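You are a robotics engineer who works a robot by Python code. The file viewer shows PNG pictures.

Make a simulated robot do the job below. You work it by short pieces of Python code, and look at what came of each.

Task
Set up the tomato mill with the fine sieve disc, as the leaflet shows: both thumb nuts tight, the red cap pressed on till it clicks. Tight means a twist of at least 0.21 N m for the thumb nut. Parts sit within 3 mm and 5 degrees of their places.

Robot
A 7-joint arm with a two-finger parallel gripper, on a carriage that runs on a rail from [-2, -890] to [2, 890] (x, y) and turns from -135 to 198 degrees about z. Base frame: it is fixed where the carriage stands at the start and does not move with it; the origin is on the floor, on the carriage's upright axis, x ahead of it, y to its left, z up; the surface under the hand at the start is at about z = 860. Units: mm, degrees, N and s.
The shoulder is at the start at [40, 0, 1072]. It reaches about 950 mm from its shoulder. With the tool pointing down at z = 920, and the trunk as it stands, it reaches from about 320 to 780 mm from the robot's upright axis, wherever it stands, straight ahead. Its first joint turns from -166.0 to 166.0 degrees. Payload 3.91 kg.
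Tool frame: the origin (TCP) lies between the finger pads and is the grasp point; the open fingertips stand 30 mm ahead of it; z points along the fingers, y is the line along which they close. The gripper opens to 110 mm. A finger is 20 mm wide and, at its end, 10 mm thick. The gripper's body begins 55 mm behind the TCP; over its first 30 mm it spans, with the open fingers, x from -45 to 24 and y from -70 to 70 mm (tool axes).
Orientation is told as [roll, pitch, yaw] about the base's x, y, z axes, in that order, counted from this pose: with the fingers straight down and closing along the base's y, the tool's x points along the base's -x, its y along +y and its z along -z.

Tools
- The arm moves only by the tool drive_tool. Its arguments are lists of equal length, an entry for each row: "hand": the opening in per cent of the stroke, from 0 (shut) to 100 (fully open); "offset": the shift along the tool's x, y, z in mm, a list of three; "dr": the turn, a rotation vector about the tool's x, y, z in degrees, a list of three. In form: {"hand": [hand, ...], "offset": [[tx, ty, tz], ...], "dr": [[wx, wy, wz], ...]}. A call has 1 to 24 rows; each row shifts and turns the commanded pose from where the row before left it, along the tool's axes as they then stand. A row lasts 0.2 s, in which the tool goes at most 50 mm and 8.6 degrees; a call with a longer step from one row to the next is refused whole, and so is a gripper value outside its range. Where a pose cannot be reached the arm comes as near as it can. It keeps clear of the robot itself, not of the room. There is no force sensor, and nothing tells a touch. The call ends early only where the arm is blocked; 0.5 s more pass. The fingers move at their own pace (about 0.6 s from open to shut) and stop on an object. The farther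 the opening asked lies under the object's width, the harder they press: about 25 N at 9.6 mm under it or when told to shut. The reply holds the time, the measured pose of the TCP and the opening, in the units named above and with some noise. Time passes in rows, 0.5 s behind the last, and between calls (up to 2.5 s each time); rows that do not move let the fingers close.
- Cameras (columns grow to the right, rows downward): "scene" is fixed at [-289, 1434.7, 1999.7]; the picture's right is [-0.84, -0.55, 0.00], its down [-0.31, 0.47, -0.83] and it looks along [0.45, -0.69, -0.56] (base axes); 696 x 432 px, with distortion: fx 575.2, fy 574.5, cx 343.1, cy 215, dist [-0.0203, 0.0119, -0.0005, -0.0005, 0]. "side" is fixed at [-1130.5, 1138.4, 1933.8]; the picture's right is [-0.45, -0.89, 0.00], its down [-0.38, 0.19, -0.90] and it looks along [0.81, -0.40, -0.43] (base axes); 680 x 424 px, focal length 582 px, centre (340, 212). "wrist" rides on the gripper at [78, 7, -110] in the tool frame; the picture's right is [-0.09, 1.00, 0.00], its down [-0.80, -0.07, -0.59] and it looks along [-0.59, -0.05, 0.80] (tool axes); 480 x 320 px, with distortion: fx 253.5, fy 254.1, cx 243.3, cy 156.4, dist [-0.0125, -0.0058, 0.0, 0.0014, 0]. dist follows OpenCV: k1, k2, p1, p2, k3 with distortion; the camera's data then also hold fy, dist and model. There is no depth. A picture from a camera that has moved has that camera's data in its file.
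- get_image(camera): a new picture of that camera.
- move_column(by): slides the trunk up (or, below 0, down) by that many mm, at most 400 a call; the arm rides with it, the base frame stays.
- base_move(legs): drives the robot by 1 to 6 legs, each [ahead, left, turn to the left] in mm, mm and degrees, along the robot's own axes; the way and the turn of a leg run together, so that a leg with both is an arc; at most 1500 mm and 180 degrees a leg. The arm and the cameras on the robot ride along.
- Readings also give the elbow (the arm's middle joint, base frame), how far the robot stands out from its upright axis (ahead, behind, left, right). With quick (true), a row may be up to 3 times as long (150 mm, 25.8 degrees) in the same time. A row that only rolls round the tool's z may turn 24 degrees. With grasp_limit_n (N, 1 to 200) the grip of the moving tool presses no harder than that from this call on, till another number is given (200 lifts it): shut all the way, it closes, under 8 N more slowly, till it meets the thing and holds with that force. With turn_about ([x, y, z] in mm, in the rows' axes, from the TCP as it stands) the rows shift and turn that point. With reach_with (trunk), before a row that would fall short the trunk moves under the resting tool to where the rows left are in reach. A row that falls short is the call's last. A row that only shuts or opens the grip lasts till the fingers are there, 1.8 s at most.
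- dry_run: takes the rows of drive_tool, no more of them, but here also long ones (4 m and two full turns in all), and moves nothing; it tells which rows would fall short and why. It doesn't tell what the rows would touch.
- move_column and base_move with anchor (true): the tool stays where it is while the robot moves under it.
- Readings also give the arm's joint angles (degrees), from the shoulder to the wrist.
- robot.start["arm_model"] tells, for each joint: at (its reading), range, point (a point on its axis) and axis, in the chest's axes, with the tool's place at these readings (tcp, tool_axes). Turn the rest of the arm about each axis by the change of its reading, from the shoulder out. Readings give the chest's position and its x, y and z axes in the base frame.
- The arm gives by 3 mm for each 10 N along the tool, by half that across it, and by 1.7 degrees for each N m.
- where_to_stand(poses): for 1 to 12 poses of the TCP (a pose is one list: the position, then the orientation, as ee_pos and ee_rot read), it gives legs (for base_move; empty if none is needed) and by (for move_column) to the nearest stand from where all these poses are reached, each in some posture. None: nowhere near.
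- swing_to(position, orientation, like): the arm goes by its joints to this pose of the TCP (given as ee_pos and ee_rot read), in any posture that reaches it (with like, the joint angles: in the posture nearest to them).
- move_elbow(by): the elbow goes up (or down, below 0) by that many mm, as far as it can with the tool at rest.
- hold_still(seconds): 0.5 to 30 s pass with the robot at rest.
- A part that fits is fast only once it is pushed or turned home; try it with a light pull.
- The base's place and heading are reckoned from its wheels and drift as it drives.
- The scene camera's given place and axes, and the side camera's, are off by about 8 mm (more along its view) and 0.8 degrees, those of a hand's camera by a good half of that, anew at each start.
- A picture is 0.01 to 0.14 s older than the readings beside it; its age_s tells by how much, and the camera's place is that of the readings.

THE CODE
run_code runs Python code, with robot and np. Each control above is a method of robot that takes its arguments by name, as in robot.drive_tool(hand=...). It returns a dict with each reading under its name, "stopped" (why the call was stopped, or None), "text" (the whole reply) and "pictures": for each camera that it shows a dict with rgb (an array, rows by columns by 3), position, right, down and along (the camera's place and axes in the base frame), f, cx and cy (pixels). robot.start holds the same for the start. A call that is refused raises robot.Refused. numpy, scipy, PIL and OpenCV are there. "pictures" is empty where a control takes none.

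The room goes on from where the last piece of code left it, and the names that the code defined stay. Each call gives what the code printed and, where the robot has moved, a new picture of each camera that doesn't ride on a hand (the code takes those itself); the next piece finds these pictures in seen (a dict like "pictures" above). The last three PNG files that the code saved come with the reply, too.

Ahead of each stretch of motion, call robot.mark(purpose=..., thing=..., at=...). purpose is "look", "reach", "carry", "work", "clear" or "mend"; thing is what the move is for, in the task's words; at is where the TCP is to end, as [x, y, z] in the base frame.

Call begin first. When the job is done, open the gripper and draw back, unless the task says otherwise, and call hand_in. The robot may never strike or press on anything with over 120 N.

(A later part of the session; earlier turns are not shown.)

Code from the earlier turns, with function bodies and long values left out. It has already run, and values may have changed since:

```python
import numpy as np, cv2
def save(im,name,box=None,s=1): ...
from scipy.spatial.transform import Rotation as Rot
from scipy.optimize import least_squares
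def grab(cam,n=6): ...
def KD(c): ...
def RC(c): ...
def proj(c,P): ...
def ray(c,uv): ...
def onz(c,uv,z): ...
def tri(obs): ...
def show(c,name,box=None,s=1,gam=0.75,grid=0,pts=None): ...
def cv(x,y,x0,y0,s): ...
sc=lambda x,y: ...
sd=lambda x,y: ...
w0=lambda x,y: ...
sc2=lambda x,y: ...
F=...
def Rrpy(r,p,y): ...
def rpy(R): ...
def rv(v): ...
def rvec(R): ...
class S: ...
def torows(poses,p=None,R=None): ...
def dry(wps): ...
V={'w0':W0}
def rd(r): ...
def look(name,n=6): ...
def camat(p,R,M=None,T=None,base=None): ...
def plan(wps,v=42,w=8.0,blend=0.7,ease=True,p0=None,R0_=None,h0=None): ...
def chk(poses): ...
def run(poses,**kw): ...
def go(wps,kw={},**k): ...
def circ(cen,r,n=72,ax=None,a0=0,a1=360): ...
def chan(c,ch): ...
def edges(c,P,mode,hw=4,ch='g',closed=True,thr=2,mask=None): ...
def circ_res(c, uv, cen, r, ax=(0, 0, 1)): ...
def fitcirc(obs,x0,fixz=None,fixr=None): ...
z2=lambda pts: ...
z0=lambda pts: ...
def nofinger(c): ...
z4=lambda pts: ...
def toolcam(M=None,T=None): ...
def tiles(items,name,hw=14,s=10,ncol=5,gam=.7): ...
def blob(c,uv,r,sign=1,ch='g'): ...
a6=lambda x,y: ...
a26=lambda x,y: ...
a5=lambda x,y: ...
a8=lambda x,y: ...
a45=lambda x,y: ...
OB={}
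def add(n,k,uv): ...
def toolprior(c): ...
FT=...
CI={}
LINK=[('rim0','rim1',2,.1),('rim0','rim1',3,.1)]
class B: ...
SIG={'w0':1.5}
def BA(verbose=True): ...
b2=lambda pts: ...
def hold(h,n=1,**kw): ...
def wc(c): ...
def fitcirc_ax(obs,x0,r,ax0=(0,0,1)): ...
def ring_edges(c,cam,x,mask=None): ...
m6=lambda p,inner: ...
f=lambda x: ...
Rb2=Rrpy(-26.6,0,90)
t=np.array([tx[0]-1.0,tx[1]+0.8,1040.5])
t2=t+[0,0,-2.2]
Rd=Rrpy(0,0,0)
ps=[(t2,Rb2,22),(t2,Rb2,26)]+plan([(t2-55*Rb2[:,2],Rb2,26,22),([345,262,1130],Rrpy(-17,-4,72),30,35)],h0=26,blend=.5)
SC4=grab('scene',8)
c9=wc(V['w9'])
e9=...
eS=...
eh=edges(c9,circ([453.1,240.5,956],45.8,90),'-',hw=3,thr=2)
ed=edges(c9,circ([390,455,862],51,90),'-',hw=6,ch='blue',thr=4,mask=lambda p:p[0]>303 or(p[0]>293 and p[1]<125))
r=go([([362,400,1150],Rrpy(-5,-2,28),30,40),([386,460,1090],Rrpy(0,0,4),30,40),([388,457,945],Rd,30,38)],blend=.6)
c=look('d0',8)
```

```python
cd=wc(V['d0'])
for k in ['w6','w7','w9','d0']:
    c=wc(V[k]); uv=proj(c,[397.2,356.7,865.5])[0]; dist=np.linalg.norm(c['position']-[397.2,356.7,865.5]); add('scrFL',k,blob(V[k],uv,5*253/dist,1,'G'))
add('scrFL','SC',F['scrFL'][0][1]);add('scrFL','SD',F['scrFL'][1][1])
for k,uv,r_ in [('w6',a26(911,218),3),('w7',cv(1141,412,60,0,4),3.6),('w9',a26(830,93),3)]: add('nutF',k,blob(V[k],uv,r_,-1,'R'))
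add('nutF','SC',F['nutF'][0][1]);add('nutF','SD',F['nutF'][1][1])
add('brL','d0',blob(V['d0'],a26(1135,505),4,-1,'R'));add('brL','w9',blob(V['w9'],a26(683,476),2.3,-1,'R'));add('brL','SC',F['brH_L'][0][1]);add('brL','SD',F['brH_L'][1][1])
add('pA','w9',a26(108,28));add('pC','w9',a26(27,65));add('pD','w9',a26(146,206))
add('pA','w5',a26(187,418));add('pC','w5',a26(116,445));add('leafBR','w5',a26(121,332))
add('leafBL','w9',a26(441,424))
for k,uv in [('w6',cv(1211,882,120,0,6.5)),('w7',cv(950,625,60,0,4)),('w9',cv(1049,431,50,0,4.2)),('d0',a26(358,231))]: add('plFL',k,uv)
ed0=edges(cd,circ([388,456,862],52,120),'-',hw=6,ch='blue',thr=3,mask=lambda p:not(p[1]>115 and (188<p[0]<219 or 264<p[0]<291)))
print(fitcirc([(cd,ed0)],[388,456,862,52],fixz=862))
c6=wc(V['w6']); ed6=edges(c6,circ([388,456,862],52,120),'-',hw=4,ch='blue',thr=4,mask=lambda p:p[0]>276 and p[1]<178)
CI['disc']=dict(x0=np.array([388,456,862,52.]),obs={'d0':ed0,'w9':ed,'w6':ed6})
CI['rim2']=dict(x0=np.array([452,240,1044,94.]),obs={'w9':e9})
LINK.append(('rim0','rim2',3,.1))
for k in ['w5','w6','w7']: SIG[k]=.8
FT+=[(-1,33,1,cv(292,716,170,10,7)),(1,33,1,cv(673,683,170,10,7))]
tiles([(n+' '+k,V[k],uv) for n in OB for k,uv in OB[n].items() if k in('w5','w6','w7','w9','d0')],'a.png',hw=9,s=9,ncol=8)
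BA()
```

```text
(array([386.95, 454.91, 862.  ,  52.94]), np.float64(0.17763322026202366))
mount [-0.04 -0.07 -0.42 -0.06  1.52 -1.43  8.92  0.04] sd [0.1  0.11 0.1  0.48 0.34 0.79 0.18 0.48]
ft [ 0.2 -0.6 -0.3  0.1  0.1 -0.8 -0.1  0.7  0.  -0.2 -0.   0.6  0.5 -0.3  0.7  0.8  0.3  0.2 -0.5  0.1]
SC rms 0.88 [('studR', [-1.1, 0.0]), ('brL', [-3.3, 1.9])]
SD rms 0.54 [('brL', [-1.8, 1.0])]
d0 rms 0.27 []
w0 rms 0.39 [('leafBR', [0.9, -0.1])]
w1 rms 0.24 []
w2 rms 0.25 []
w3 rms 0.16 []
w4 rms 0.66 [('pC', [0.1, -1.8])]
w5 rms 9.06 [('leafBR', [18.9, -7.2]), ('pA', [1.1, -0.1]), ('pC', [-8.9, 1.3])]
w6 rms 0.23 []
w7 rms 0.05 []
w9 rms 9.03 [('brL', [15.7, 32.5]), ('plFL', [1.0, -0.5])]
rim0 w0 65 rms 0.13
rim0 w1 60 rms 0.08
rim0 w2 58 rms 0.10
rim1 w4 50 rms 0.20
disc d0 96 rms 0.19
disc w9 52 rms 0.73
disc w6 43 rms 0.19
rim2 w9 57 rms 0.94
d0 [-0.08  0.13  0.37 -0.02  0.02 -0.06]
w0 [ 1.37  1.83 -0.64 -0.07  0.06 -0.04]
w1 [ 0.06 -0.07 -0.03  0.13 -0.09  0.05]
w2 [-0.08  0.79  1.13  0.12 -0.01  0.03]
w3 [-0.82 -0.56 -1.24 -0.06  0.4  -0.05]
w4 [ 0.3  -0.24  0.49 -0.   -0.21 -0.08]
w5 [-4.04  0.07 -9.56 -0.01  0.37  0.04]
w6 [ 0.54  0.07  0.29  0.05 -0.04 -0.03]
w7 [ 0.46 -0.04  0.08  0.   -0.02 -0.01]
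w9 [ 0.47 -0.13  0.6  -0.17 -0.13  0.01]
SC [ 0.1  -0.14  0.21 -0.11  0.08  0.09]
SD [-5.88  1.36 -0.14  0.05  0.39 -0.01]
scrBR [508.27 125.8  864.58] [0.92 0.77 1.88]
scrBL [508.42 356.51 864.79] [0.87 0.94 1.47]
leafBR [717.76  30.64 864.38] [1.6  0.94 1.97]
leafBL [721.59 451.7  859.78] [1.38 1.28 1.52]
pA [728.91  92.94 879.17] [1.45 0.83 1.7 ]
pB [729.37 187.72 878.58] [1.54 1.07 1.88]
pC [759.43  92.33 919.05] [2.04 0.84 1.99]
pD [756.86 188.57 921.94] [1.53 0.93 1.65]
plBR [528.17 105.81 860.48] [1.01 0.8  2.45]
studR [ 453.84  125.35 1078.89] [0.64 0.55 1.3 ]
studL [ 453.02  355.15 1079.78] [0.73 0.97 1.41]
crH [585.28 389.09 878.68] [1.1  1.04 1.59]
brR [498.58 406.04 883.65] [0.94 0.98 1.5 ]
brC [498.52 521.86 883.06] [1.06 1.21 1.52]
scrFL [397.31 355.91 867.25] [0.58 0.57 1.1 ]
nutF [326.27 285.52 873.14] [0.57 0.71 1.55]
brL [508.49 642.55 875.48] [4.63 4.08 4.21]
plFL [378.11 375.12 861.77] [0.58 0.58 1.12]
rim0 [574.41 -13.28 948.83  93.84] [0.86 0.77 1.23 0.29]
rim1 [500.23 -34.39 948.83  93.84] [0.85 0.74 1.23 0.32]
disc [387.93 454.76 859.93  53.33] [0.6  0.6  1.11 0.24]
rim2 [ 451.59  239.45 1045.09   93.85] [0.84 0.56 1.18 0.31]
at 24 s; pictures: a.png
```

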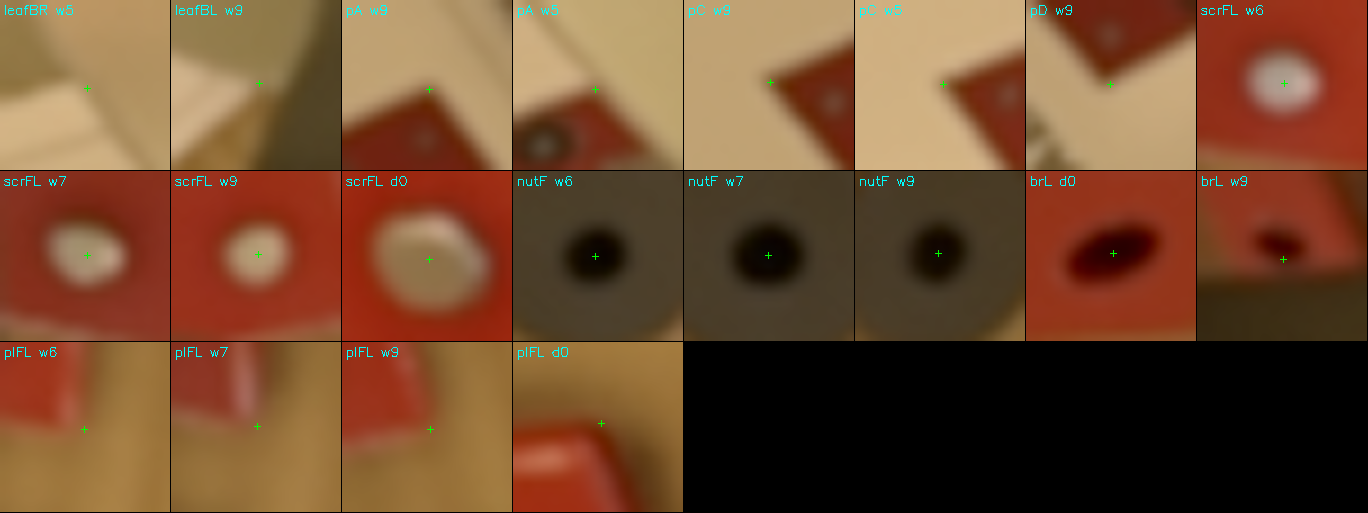

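```python
del OB['leafBR']['w5'],OB['leafBL']['w9'],OB['brL']['w9'],OB['plFL'],CI['rim2']; LINK.pop()
add('brC','w9',cv(893,770,50,0,4.2)); B.P.pop('brL');B.P.pop('pC')
BA()
cd=B.cam['d0']; DC=B.C['disc'].copy()
b7=lambda x,y:cv(x,y,170,10,7)
def onaxis(c,uv,xy):
    d=ray(c,uv)[0]; t=np.dot(np.array(xy)-c['position'][:2],d[:2])/np.dot(d[:2],d[:2]); return c['position']+t*d
print('hub top',onaxis(cd,b7(478,600),DC[:2]),'pin top',onaxis(cd,b7(470,660),DC[:2]))
print('hub d',np.linalg.norm(np.diff(onz(cd,[b7(412,603),b7(544,597)],872),axis=0)),'pin d',np.linalg.norm(np.diff(onz(cd,[b7(432,655),b7(510,650)],884),axis=0)))
print('holes centre',onz(cd,[b7(430,160),b7(511,885)],DC[2]).mean(0),onz(cd,[b7(91,489),b7(839,638)],DC[2]).mean(0))
show(V['d0'],'a.png',(360,50,430,110),14,grid=10)
```

```text
mount [-0.27  0.08 -0.38 -0.24  2.04 -2.98  8.94 -0.35] sd [0.1  0.1  0.1  0.52 0.32 0.87 0.19 0.55]
ft [ 0.4 -0.6 -0.8  0.1  0.3 -0.9 -0.5  0.7  0.1 -0.2 -0.4  0.6  0.6 -0.4  0.3  0.8  0.3  0.2 -0.8  0.1]
SC rms 0.18 []
SD rms 0.21 []
d0 rms 0.05 []
w0 rms 0.29 []
w1 rms 0.23 []
w2 rms 0.23 []
w3 rms 0.16 []
w4 rms 0.53 [('pA', [-0.7, 1.4])]
w5 rms 4.45 [('pA', [8.8, -0.9])]
w6 rms 0.05 []
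w7 rms 0.04 []
w9 rms 0.23 []
rim0 w0 65 rms 0.15
rim0 w1 60 rms 0.07
rim0 w2 58 rms 0.10
rim1 w4 50 rms 0.21
disc d0 96 rms 0.18
disc w9 52 rms 0.72
disc w6 43 rms 0.17
d0 [-0.11  0.29  0.25  0.01 -0.01  0.01]
w0 [ 1.67  1.43 -0.1  -0.04  0.04 -0.03]
w1 [ 0.24 -0.12 -0.29  0.1  -0.16  0.04]
w2 [ 0.04  0.65  0.89  0.09 -0.07  0.03]
w3 [-0.84 -0.45 -0.87 -0.04  0.3  -0.02]
w4 [ 0.06  0.04  0.37  0.06 -0.09 -0.  ]
w5 [-0.36 -0.44 -1.24 -0.04  0.08 -0.02]
w6 [ 0.17  0.01 -0.02  0.01 -0.01 -0.02]
w7 [ 0.19 -0.18 -0.06 -0.01 -0.01 -0.01]
w9 [ 0.14 -0.16  0.31 -0.1  -0.14  0.03]
SC [ 6.33 -8.09 -8.97 -0.32  0.23  0.19]
SD [  2.43  -0.97 -12.8   -0.05   0.19  -0.12]
scrBR [506.68 124.8  866.26] [0.86 0.69 1.74]
scrBL [506.82 354.78 866.73] [0.8  0.84 1.34]
leafBR [717.4   29.21 863.24] [1.34 0.77 1.59]
leafBL [719.22 449.24 861.52] [1.27 1.26 1.44]
pA [724.49  92.03 883.62] [1.67 0.82 1.94]
pB [727.74 186.38 879.48] [1.43 0.99 1.73]
pC [754.44  91.43 923.39] [1.3  0.76 1.37]
pD [754.87 187.11 923.3 ] [1.37 0.85 1.46]
plBR [526.58 104.8  861.73] [0.96 0.73 2.39]
studR [ 453.09  124.99 1079.75] [0.63 0.51 1.25]
studL [ 452.35  354.39 1080.51] [0.7  0.84 1.32]
crH [583.39 387.17 880.43] [1.02 0.93 1.45]
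brR [497.04 404.16 885.6 ] [0.87 0.87 1.37]
brC [496.99 519.27 885.06] [0.92 1.05 1.32]
scrFL [397.21 355.12 867.17] [0.57 0.55 1.09]
nutF [325.56 284.03 875.04] [0.57 0.65 1.43]
brL [497.85 634.42 884.9 ] [1.33 1.16 1.43]
rim0 [573.04 -14.17 949.87  93.79] [0.81 0.69 1.19 0.27]
rim1 [499.18 -34.82 949.86  93.79] [0.82 0.71 1.18 0.3 ]
disc [388.16 454.83 858.72  53.88] [0.6  0.62 1.13 0.24]
hub top [388.21 455.18 869.61] pin top [388.12 454.6  885.64]
hub d 14.622982114340113 pin d 8.246768301174905
holes centre [388.52 454.66 858.72] [388.36 454.56 858.72]
at 24 s; pictures: a.png
```

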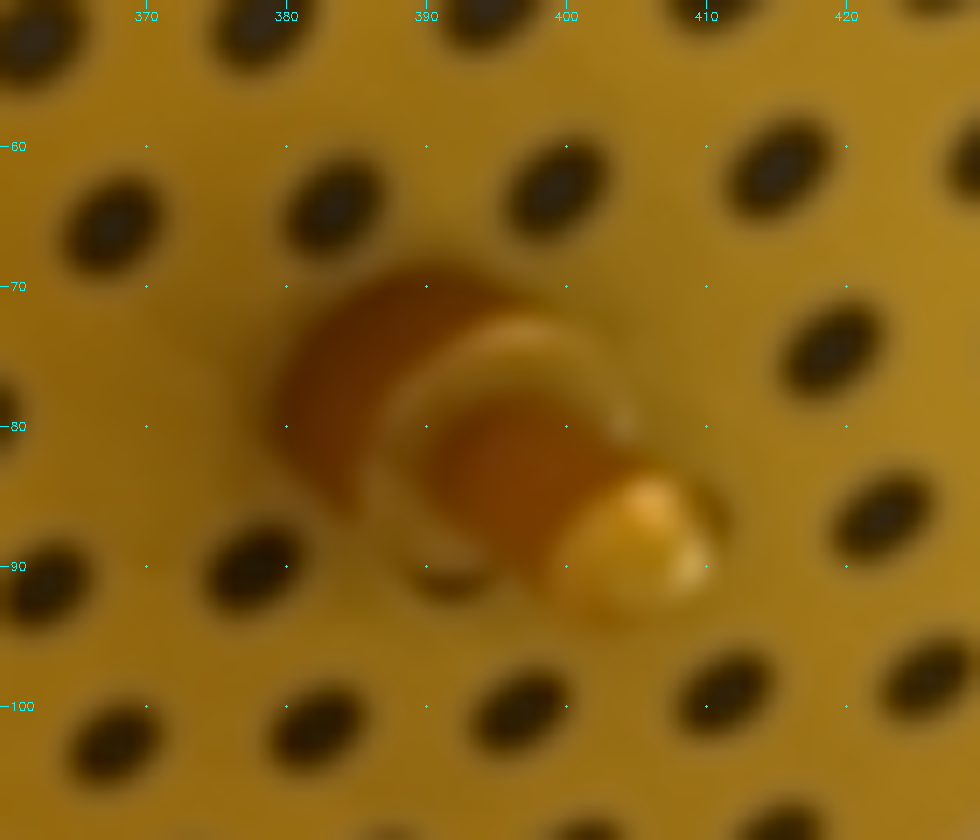

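```python
del OB['pA']['w5'],OB['pC']['w5'],CI['disc']; B.P.pop('pA')
bias=np.array([-.4,-.8,-.3]); S.p=S.p+bias
for k in V:
    if k not in('w0',): V[k]['cmd']=(V[k]['cmd'][0]+bias,V[k]['cmd'][1])
S.log=[]
BA(False); cd=B.cam['d0']; print(B.tool['d0'][0],S.p,B.P['studR'],B.P['studL'],B.P['scrFL'])
x,e=fitcirc([(cd,ed0)],[388,456,862,52],fixz=862.5); print(x)
gd=np.array([x[0],x[1],894.5])
robot.mark(purpose='reach',thing='fine sieve disc',at=gd.tolist())
ps=plan([(gd+[0,0,14],Rd,28,18),(gd,Rd,28,8)],blend=.5)+[(gd,Rd,0)]*3
chk(ps); r=run(ps)
c=look('d1',6); c['loaded']=True; show(c,'a.png',(120,0,360,190),5,grid=20)
```

```text
mount [-0.26  0.05 -0.4  -0.23  1.93 -2.9   8.93 -0.36] sd [0.1  0.1  0.1  0.52 0.34 0.88 0.18 0.56]
[387.89 456.82 944.54] [387.6 456.2 944.7] [ 453.05  124.85 1079.28] [ 452.23  354.37 1080.38] [396.93 355.26 867.21]
[386.6  454.84 862.5   52.73]
8 rows, max step [15.5  0. ] every row is in reach
t 26.0 pos [388.8, 455.2, 894.2] rot [-0.1, 0.2, 0.1] open 12.9 J [87.7, -66.8, 90.6, 124.4, 70.6, 76.8, -29.8] stop None
   cmd [386.6  454.84 894.5 ] [0. 0. 0.] err [ 2.2   0.36 -0.3 ] [-0.1  0.2  0.1]
at 26 s; pictures: scene, side, a.png
```

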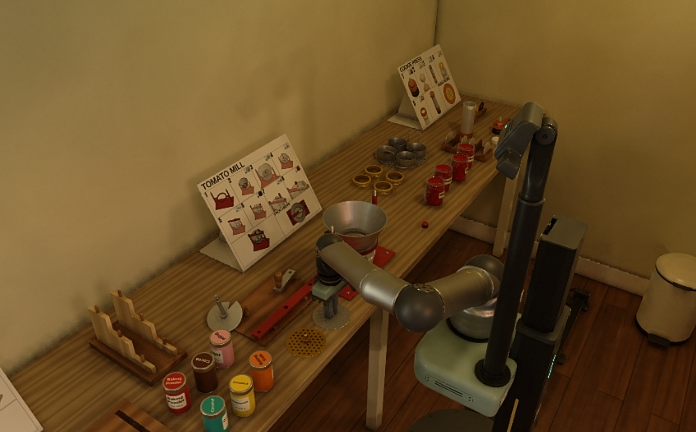

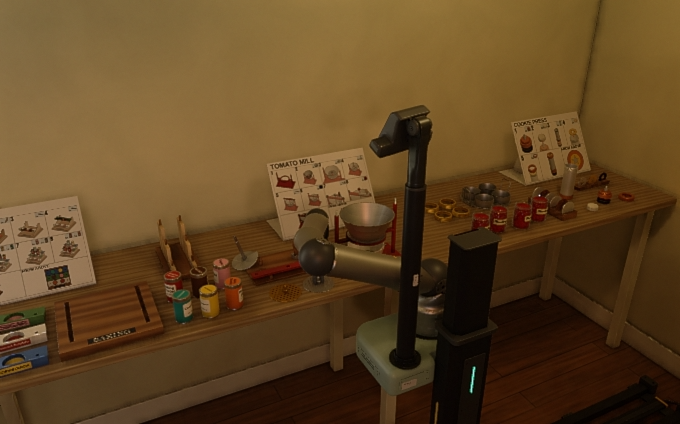

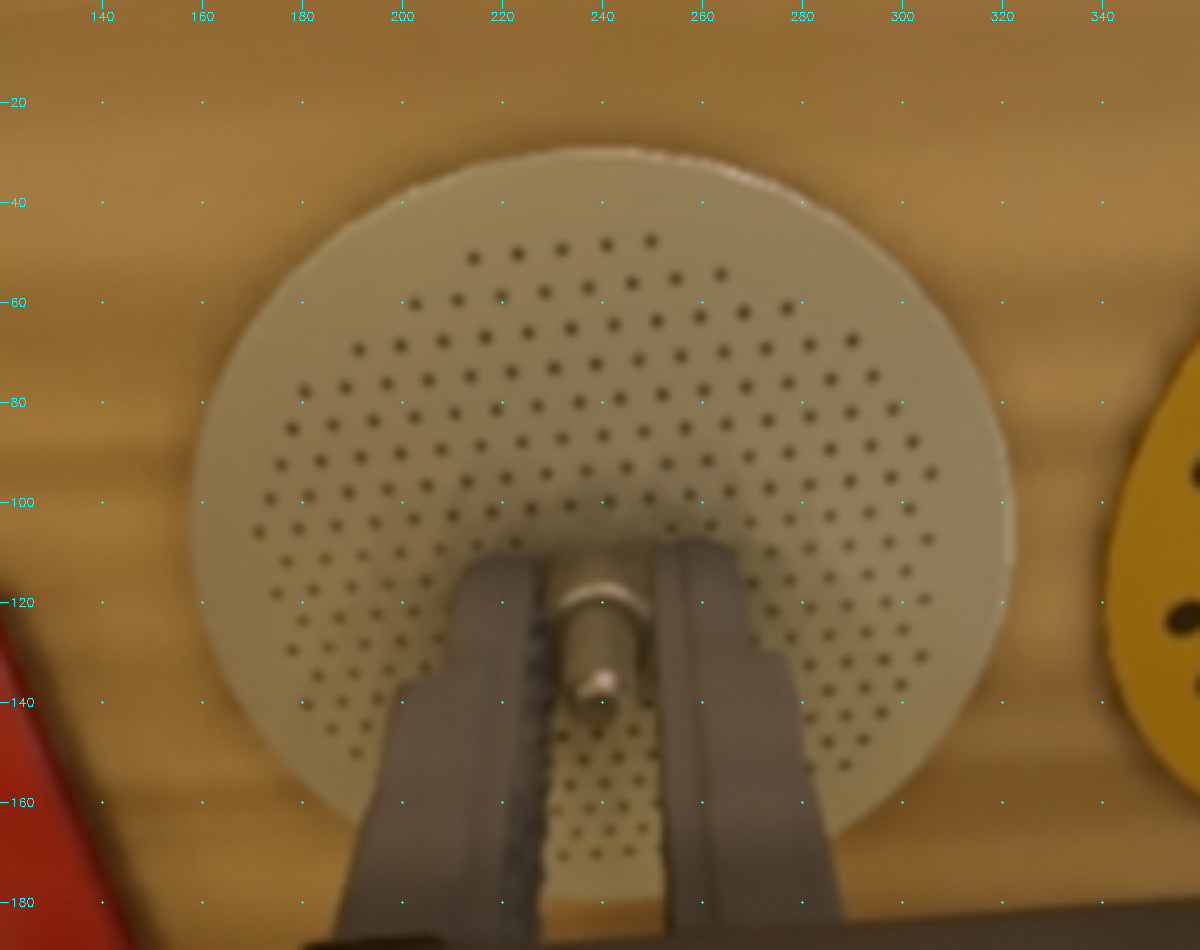

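```python
robot.mark(purpose='carry',thing='fine sieve disc',at=[452.5,239.7,990])
r=go([(gd+[0,0,25],Rd,0,20),([384,440,1135],Rd,0,45),([440,262,1140],Rd,0,45),([452.3,239.7,1110],Rd,0,35),([452.3,239.7,1050],Rd,0,28)],blend=.6); print(r['elbow'])
c=look('d2',8); show(c,'a.png',s=2.6,grid=40)
```

```text
15 rows, max step [43.2  0. ] every row is in reach
t 29.5 pos [452.5, 239.9, 1050.0] rot [-0.1, 0.2, 0.1] open 12.9 J [113.8, -44.4, 82.6, 112.5, 44.9, 79.1, -44.9] stop None
   cmd [ 452.3  239.7 1050. ] [0. 0. 0.] err [0.2 0.2 0. ] [-0.1  0.2  0.1]
[180.3, 473.3, 1294.3]
at 29 s; pictures: scene, side, a.png
```

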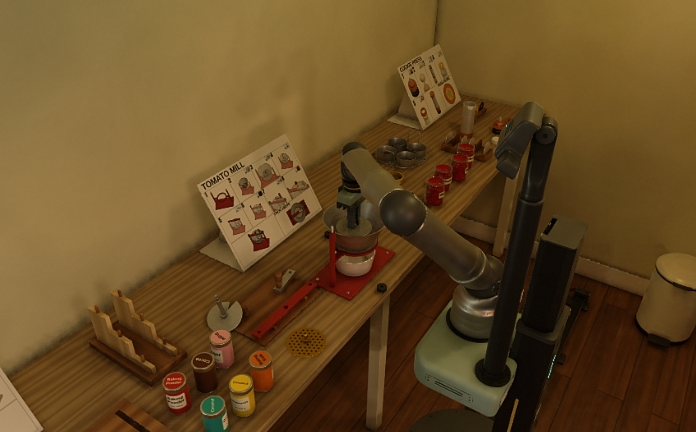

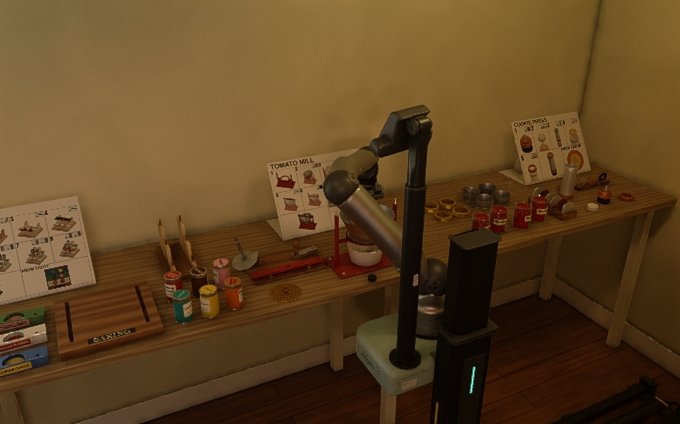

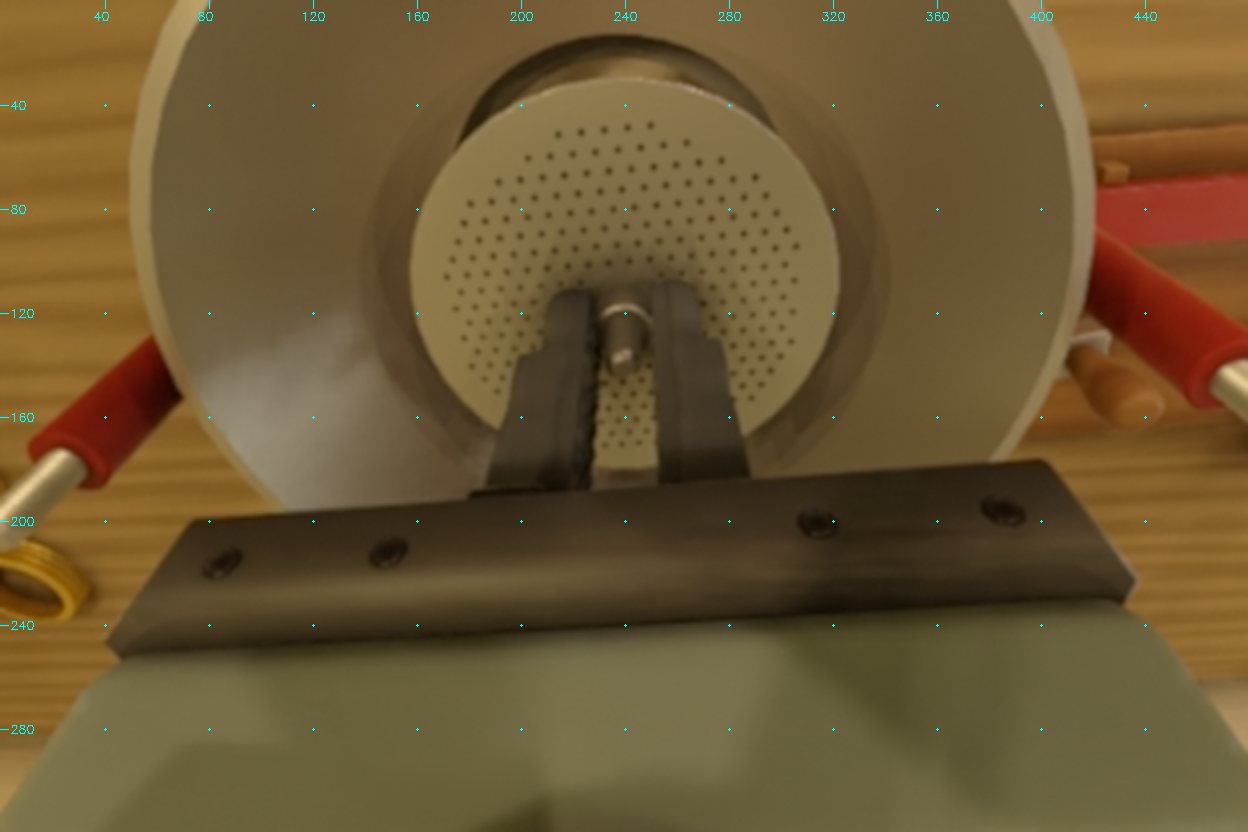

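```python
c2=wc(V['d2']); print(toolprior(V['d2'])[0])
mk=lambda p:p[1]<(185 if p[0]<240 else 172)
eo=edges(c2,circ([452.3,239.7,1044],95.7,200),'-',hw=5,ch='blue',thr=2,mask=mk)
ei=edges(c2,circ([452.3,239.7,1044],92,200),'+',hw=4,ch='g',thr=3,mask=mk)
print('outer',fitcirc([(c2,eo)],[452,240,1044,95.7]),'inner',fitcirc([(c2,ei)],[452,240,1044,92]))
for z in (1043,1045,1047): print(z,fitcirc([(c2,eo)],[452,240,1044,95.7],fixz=z),fitcirc([(c2,ei)],[452,240,1044,92],fixz=z))
mk2=lambda p:not(p[1]>150 and (186<p[0]<230 or 251<p[0]<290))
for k in ('d1','d2'):
    cc=wc(V[k]); p,_=toolprior(V[k])
    e=edges(cc,circ(p-[0,0,32],52.6,120),'-',hw=4,ch='g' if k=='d2' else 'blue',thr=2,mask=mk2); x,s=fitcirc([(cc,e)],np.r_[p-[0,0,32],52.6],fixr=52.5); print(k,'disc rel tcp',x[:3]-p,s)
eh=edges(c2,circ([452.3,239.7,957],45.8,120),'-',hw=3,ch='g',thr=3,mask=lambda p:p[1]<34 and 205<p[0]<275)
en=edges(c2,circ([452.3,239.7,969],53,120),'+',hw=4,ch='g',thr=3,mask=lambda p:p[1]<48)
print('hole',fitcirc([(c2,eh)],[452,240,957,45.8],fixz=957,fixr=45.8),'neck',fitcirc([(c2,en)],[452,240,969,53],fixz=969,fixr=53.5))
show(V['d2'],'a.png',(40,0,440,200),3.3,pts=np.r_[eo,ei,eh,en,e])
```

```text
[ 452.2   239.94 1049.58]
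outer (array([ 451.03,  238.22, 1044.9 ,   95.42]), np.float64(1.969300178126415)) inner (array([ 451.83,  237.93, 1043.16,   92.94]), np.float64(0.1367806925932864))
1043 (array([ 452.26,  238.04, 1043.  ,   96.96]), np.float64(1.969285077867275)) (array([ 451.94,  237.91, 1043.  ,   93.07]), np.float64(0.13678069575872498))
1045 (array([ 450.97,  238.23, 1045.  ,   95.34]), np.float64(1.9693021474941415)) (array([ 450.65,  238.1 , 1045.  ,   91.52]), np.float64(0.13678068381587444))
1047 (array([ 449.67,  238.41, 1047.  ,   93.72]), np.float64(1.9693001922103415)) (array([ 449.36,  238.29, 1047.  ,   89.96]), np.float64(0.1367806925834881))
d1 disc rel tcp [ -1.02   0.23 -33.37] 0.1704997835869445
d2 disc rel tcp [ -0.86   0.14 -33.6 ] 0.1565942472691826
hole (array([453.64, 240.03, 957.  ,  45.8 ]), np.float64(0.9083406325739789)) neck (array([450.07, 238.53, 969.  ,  53.5 ]), np.float64(0.18242520666589437))
at 29 s; pictures: a.png
```

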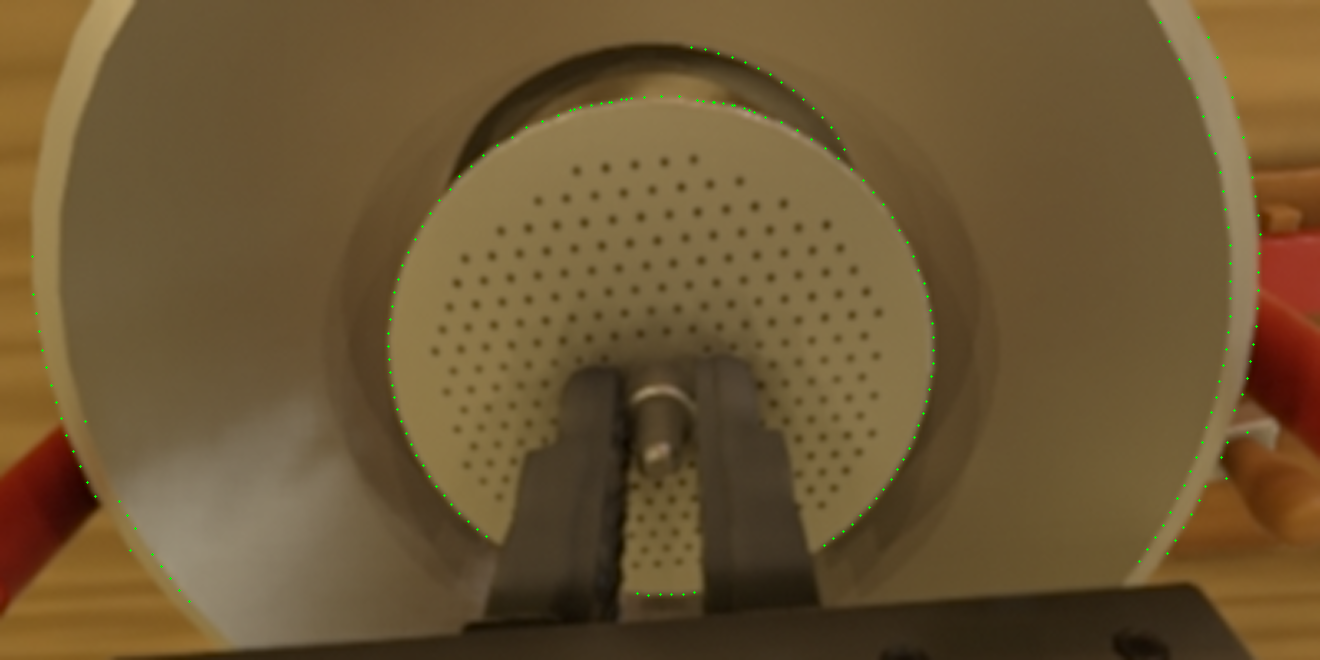

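```python
pts=np.r_[tuple(proj(c2,circ([*B.P[n][:2],z],r_,30)) for n in('studR','studL') for z,r_ in((1060,9),(1060,4),(1045,9),(1079.5,4)))]
show(V['d2'],'a.png',(0,115,90,225),9,pts=pts,grid=10); show(V['d2'],'b.png',(400,75,480,180),9,pts=pts,grid=10)
```

```text
at 29 s; pictures: a.png, b.png
```

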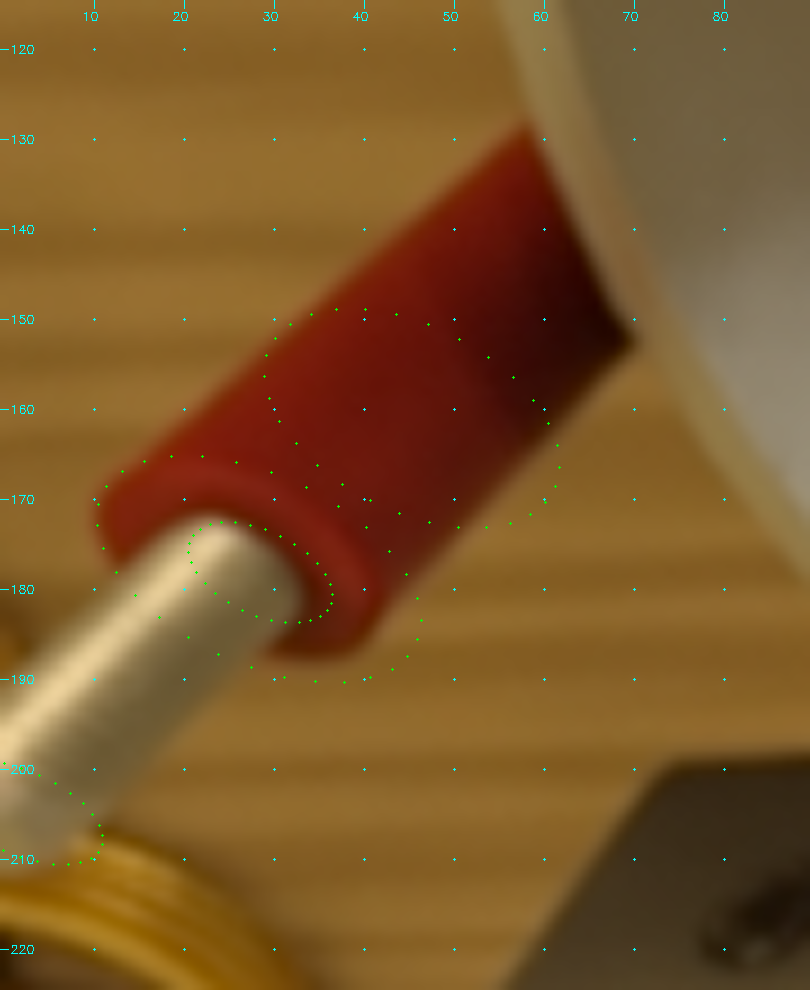

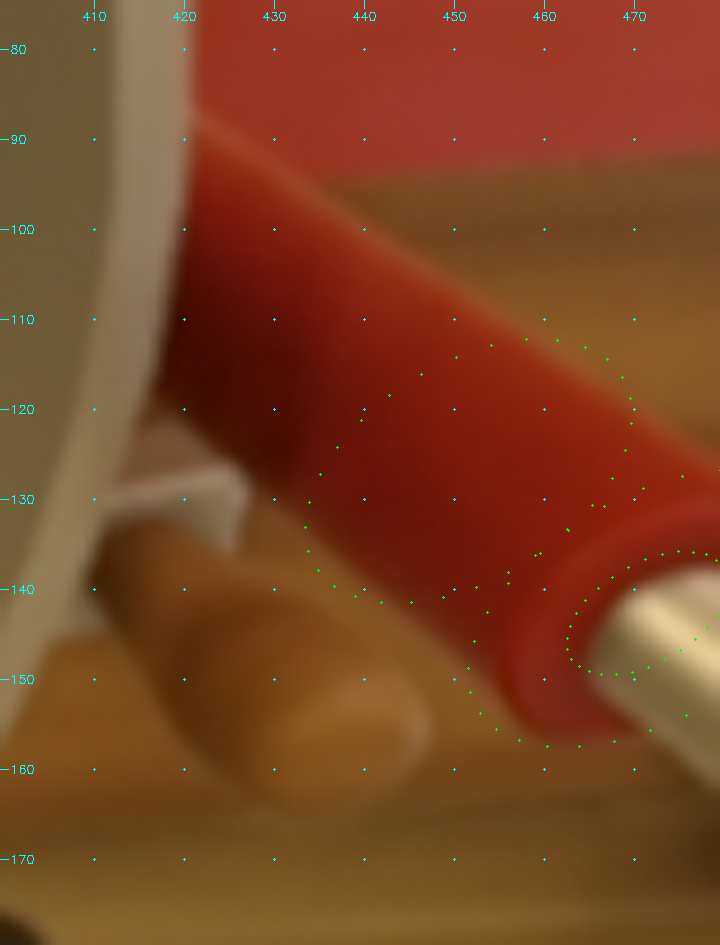

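```python
AX=np.array([452.3,239.6]); o=np.array([1.3,-.15])
P=lambda xy,z:np.array([xy[0],xy[1],z],float)
robot.mark(purpose='carry',thing='fine sieve disc',at=P(AX+o,992.5).tolist())
ps=plan([(P(o+[451,238.8],1012),Rd,0,18),(P(o+[451,238.8],996),Rd,0,6)],blend=.5)+[(P(o+AX,995.5),Rd,0),(P(o+AX+[.9,.7],995),Rd,0),(P(o+AX+[.9,.7],994.3),Rd,0),(P(o+AX,993.3),Rd,0),(P(o+AX,992.5),Rd,0)]
chk(ps); r=run(ps)
c=look('d3',8); c['loaded']=True; c3=wc(c); p,_=toolprior(c); print(p)
e=edges(c3,circ(p-[1,0,33],52.5,120),'abs',hw=3,ch='g',thr=2,mask=mk2); x,s=fitcirc([(c3,e)],np.r_[p-[0,0,32],52.6],fixr=52.5); print('disc rel tcp',x[:3]-p,s)
ei=edges(c3,circ([452.3,239.7,1045],91.5,200),'+',hw=7,ch='g',thr=2,mask=mk); print('rim',len(ei),fitcirc([(c3,ei)],[452,240,1044,92],fixz=1044.5) if len(ei)>5 else None)
show(c,'a.png',s=2.6,grid=40,pts=np.r_[e,ei])
```

```text
11 rows, max step [15.6  0. ] every row is in reach
t 32.0 pos [453.7, 239.8, 992.1] rot [-0.1, 0.2, 0.1] open 12.9 J [116.4, -46.9, 88.8, 117.2, 49.8, 72.6, -47.8] stop None
   cmd [453.6  239.45 992.5 ] [0. 0. 0.] err [ 0.1   0.35 -0.4 ] [-0.1  0.2  0.1]
[453.79 239.85 992.76]
disc rel tcp [ -1.05   0.37 -34.  ] 1.3330138044737272
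rim 0 None
at 32 s; pictures: scene, side, a.png
```

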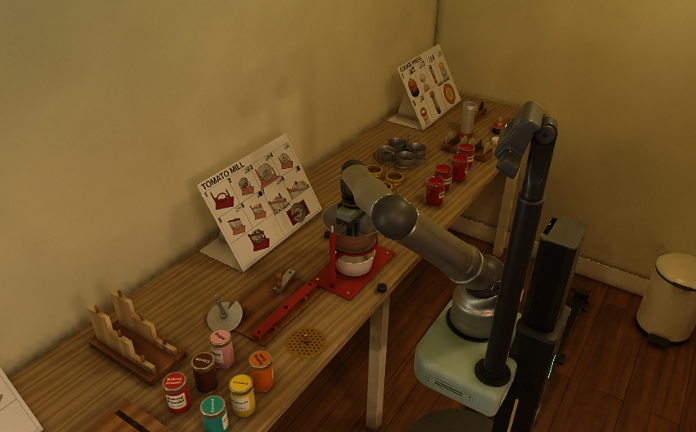

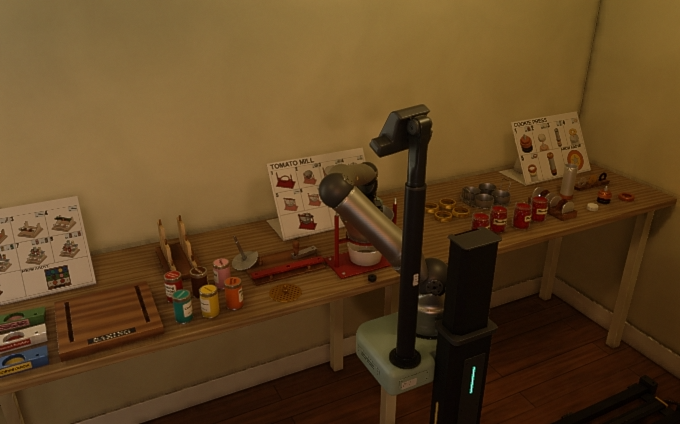

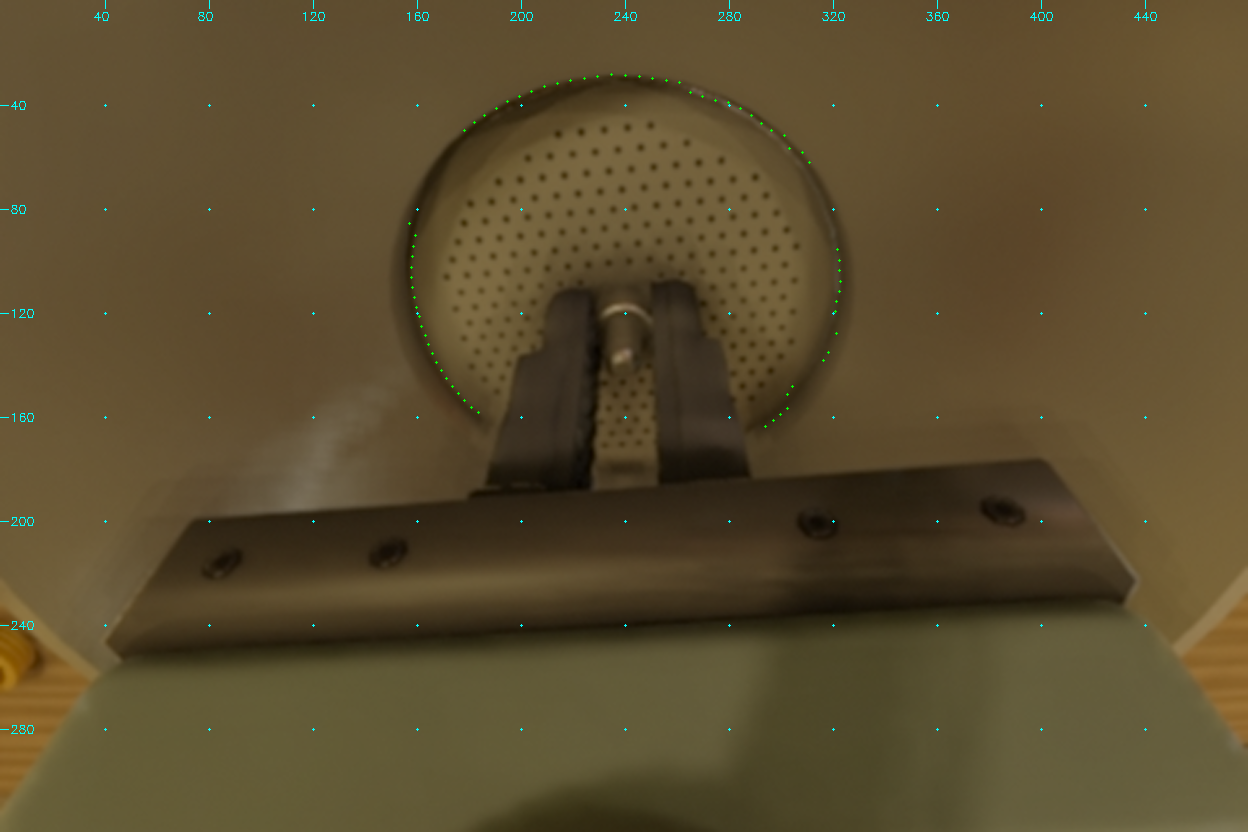

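```python
p0=S.p.copy()
robot.mark(purpose='clear',thing='fine sieve disc',at=[453.6,239.5,1125])
ps=[(p0-[0,0,.5],Rd,0),(p0-[0,0,.5],Rd,26),(p0,Rd,32)]+plan([(p0+[0,0,35],Rd,36,22),(P(p0[:2],1125),Rd,45,40)],h0=32,blend=.5)
chk(ps); r=run(ps)
c=look('d4',10); show(c,'a.png',s=2.6,grid=40)
```

```text
8 rows, max step [37.8  0. ] every row is in reach
t 34.4 pos [455.3, 239.6, 1126.8] rot [-0.2, -0.1, 0.1] open 49.3 J [112.4, -40.9, 77.0, 103.6, 39.6, 87.9, -41.1] stop None
   cmd [ 453.6   239.45 1125.  ] [0. 0. 0.] err [1.7  0.15 1.8 ] [-0.2 -0.1  0.1]
at 34 s; pictures: scene, side, a.png
```

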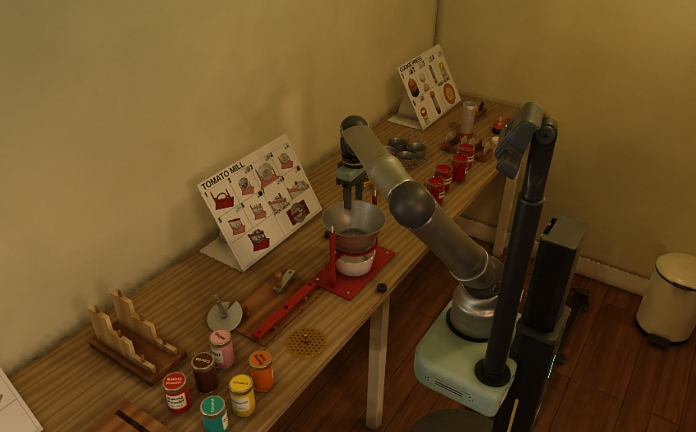

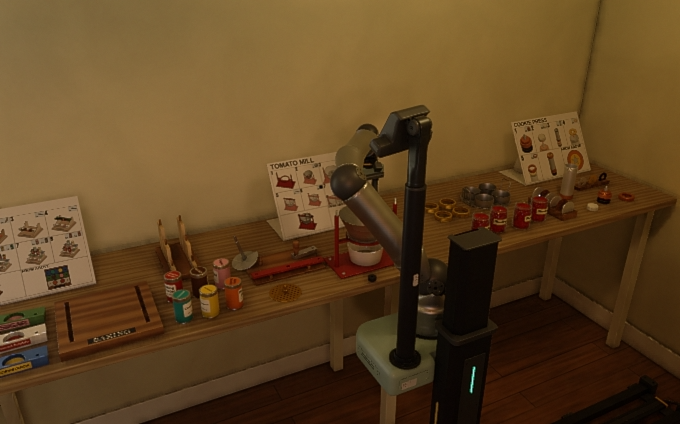

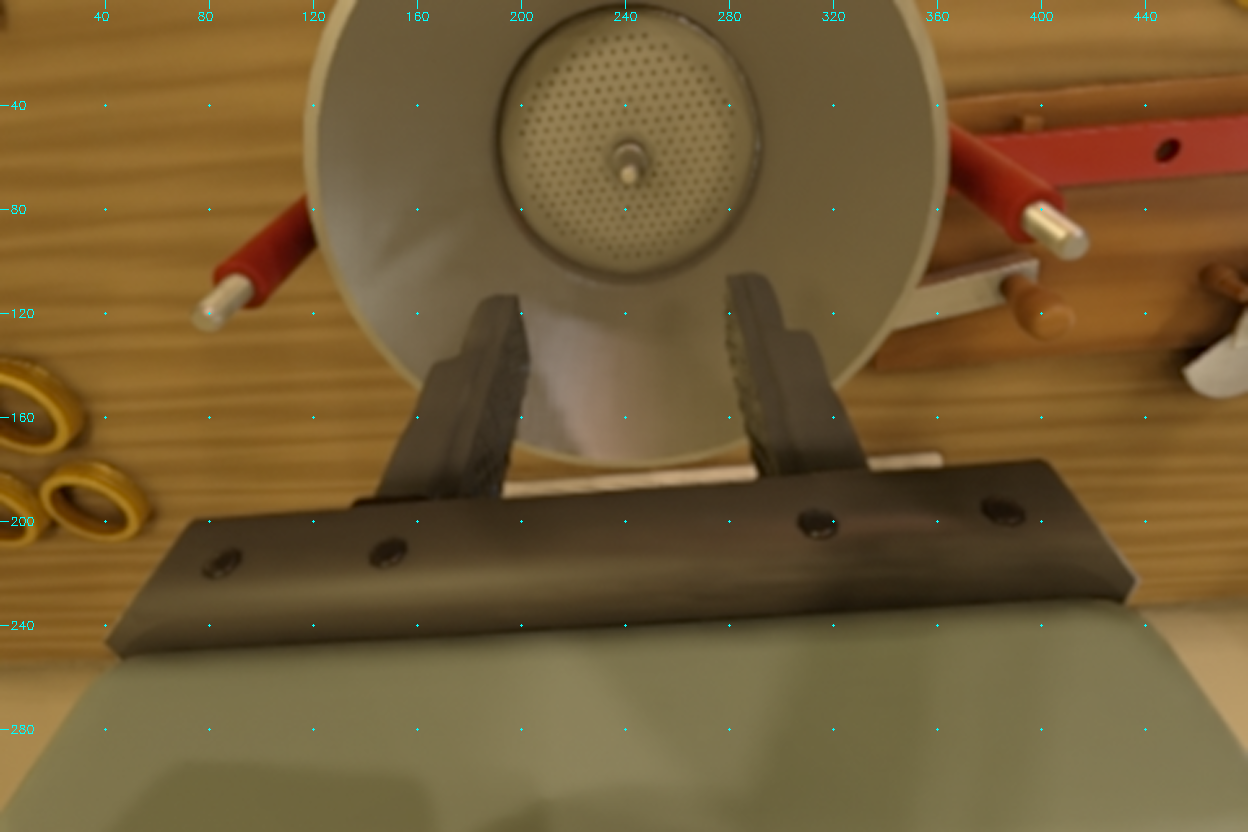

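```python
from scipy.ndimage import minimum_filter, gaussian_laplace
from scipy.spatial import cKDTree
def dots(c,sig,thr):
    G=chan(c,'R'); L=gaussian_laplace(G,sig)*sig**2; m=(L==-minimum_filter(-L,3))&(L>thr); v,u=np.nonzero(m); o=[]
    for a,b_ in zip(u,v):
        if 1<a<478 and 1<b_<318:
            dx=(L[b_,a+1]-L[b_,a-1])/2/(2*L[b_,a]-L[b_,a+1]-L[b_,a-1]); dy=(L[b_+1,a]-L[b_-1,a])/2/(2*L[b_,a]-L[b_+1,a]-L[b_-1,a]); o.append((a+dx,b_+dy))
    return np.array(o)
cd=B.cam['d0']; uv=dots(V['d0'],1.0,2.5); Pd=onz(cd,uv,862.3)[:,:2]-[386.7,454.85]; rr=np.hypot(*Pd.T); Pd=Pd[(rr>11)&(rr<45)]
# lattice fit
ang=np.degrees(np.arctan2(*(onz(cd,b7(528,149),862.3)-onz(cd,b7(334,169),862.3))[1::-1])); pit=np.linalg.norm(onz(cd,b7(528,149),862.3)-onz(cd,b7(334,169),862.3))/4; print(ang,pit,len(Pd))
IJ=np.array([(i+j/2,j*np.sqrt(3)/2) for i in range(-14,15) for j in range(-12,13)])
def lat(x): 
    a=np.radians(x[2]); return IJ*x[3]@np.array([[np.cos(a),np.sin(a)],[-np.sin(a),np.cos(a)]])+x[:2]
x=np.array([0,0,ang,pit])
for _ in range(3):
    d,j=cKDTree(lat(x)).query(Pd); ok=d<1; x=least_squares(lambda x:(lat(x)[j[ok]]-Pd[ok]).ravel(),x,loss='soft_l1',f_scale=.1).x
print(x,ok.sum(),np.median(d)); LAT=x
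def disc_pose(c,cam,cen,yaw,pitch_,sig=.9,thr=1.5):
    uv=dots(c,sig,thr); pat=IJ*pitch_; pat=pat[(np.hypot(*pat.T)<44)&(np.hypot(*pat.T)>11)]; pat=np.c_[pat,0*pat[:,0]]
    pr=lambda x:proj(cam,pat@Rot.from_euler('zxy',x[3:],degrees=True).as_matrix().T+x[:3])
    best=None
    for dx in(-2,0,2):
      for dy in(-2,0,2):
        x=np.r_[np.array(cen)+[dx,dy,0],yaw,0,0]
        for it in range(5):
            d,j=cKDTree(uv).query(pr(x)); ok=d<(1.6 if it<2 else .7)
            x=least_squares(lambda x:(pr(x)[ok]-uv[j[ok]]).ravel(),x,loss='soft_l1',f_scale=.2).x
        if best is None or ok.sum()>best[1]: best=(x,ok.sum(),np.median(d))
    return best
add('studR','d4',a26(206,319));add('studL','d4',a26(1073,245));add('brC','d4',blob(V['d4'],a26(1167,150),4.2,-1,'R'));add('leafBL','d4',a26(942,453))
BA(False); c4=B.cam['d4']; print(B.tool['d4'][0],B.P['studR'],B.P['studL'])
print('d4',disc_pose(V['d4'],c4,[452.3,239.6,960],LAT[2],LAT[3]))
for k in('d1','d3'):
    p,_=toolprior(V[k]); x=disc_pose(V[k],wc(V[k]),p+[-1.3,0,-32.3],LAT[2],LAT[3],1.1,2); print(k,x,x[0][:3]-p)
er=edges(c4,circ([452.3,239.6,1044.5],93.8,160),'ridge',hw=4,thr=.8,mask=lambda p:not(p[1]>135 and(150<p[0]<203 or 280<p[0]<330)))
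print('rim',fitcirc([(c4,er)],[452,240,1044,94],fixr=93.8))
tiles([(n,V['d4'],OB[n]['d4']) for n in('studR','studL','brC')]+[('pin',V['d4'],proj(c4,[452.3,239.6,985])[0])],'a.png',hw=16,s=10,ncol=4)
```

```text
89.83328750414626 4.923872841812642 268
[ 0.23 -0.27 89.84  4.93] 255 0.08665935891900516
mount [-0.26  0.03 -0.42 -0.22  1.9  -2.97  8.93 -0.4 ] sd [0.09 0.1  0.1  0.51 0.33 0.88 0.18 0.57]
[ 454.77  240.01 1125.4 ] [ 452.68  124.73 1079.59] [ 452.34  354.09 1080.8 ]
d4 (array([453.7 , 240.56, 960.13,  89.91,   0.12,  -0.61]), np.int64(276), np.float64(0.11097713041113708))
d1 (array([387.13, 454.98, 860.29,  89.91,   0.2 ,  -0.23]), np.int64(199), np.float64(0.11972826503396826)) [ -0.44  -0.05 -34.03]
d3 (array([453.41, 239.8 , 958.74,  89.89,   0.2 ,  -0.27]), np.int64(197), np.float64(0.12247745694594994)) [ -0.38  -0.05 -34.01]
rim (array([ 453.96,  239.77, 1043.52,   93.8 ]), np.float64(1.0368859905029082))
at 34 s; pictures: a.png
```

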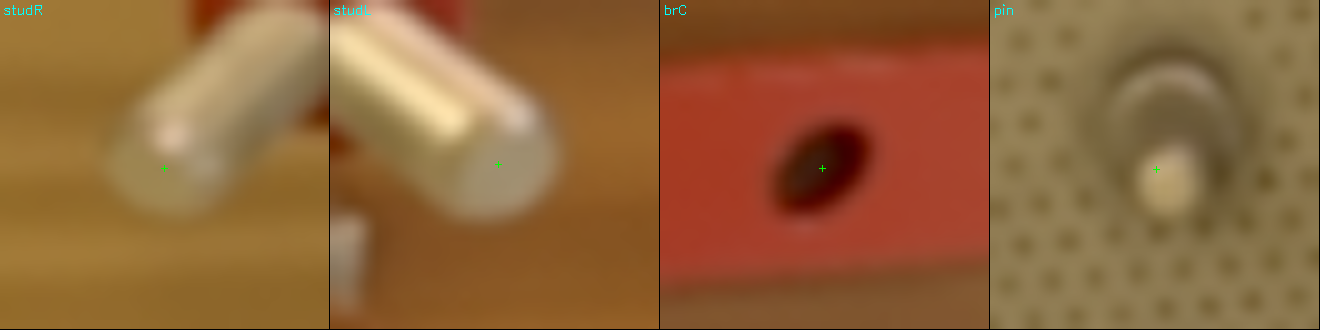

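```python
LAT[3]=5.0
print('d4',disc_pose(V['d4'],c4,[454,240,956],LAT[2],5.0))
SC5=grab('scene',16); SD5=grab('side',16)
show(SC5,'a.png',(80,280,260,400),7,grid=10); show(SD5,'b.png',(150,205,275,310),9,grid=10)
```

```text
d4 (array([454.8 , 240.44, 956.14,  89.91,   0.11,  -0.64]), np.int64(264), np.float64(0.10858412977143592))
at 34 s; pictures: a.png, b.png
```

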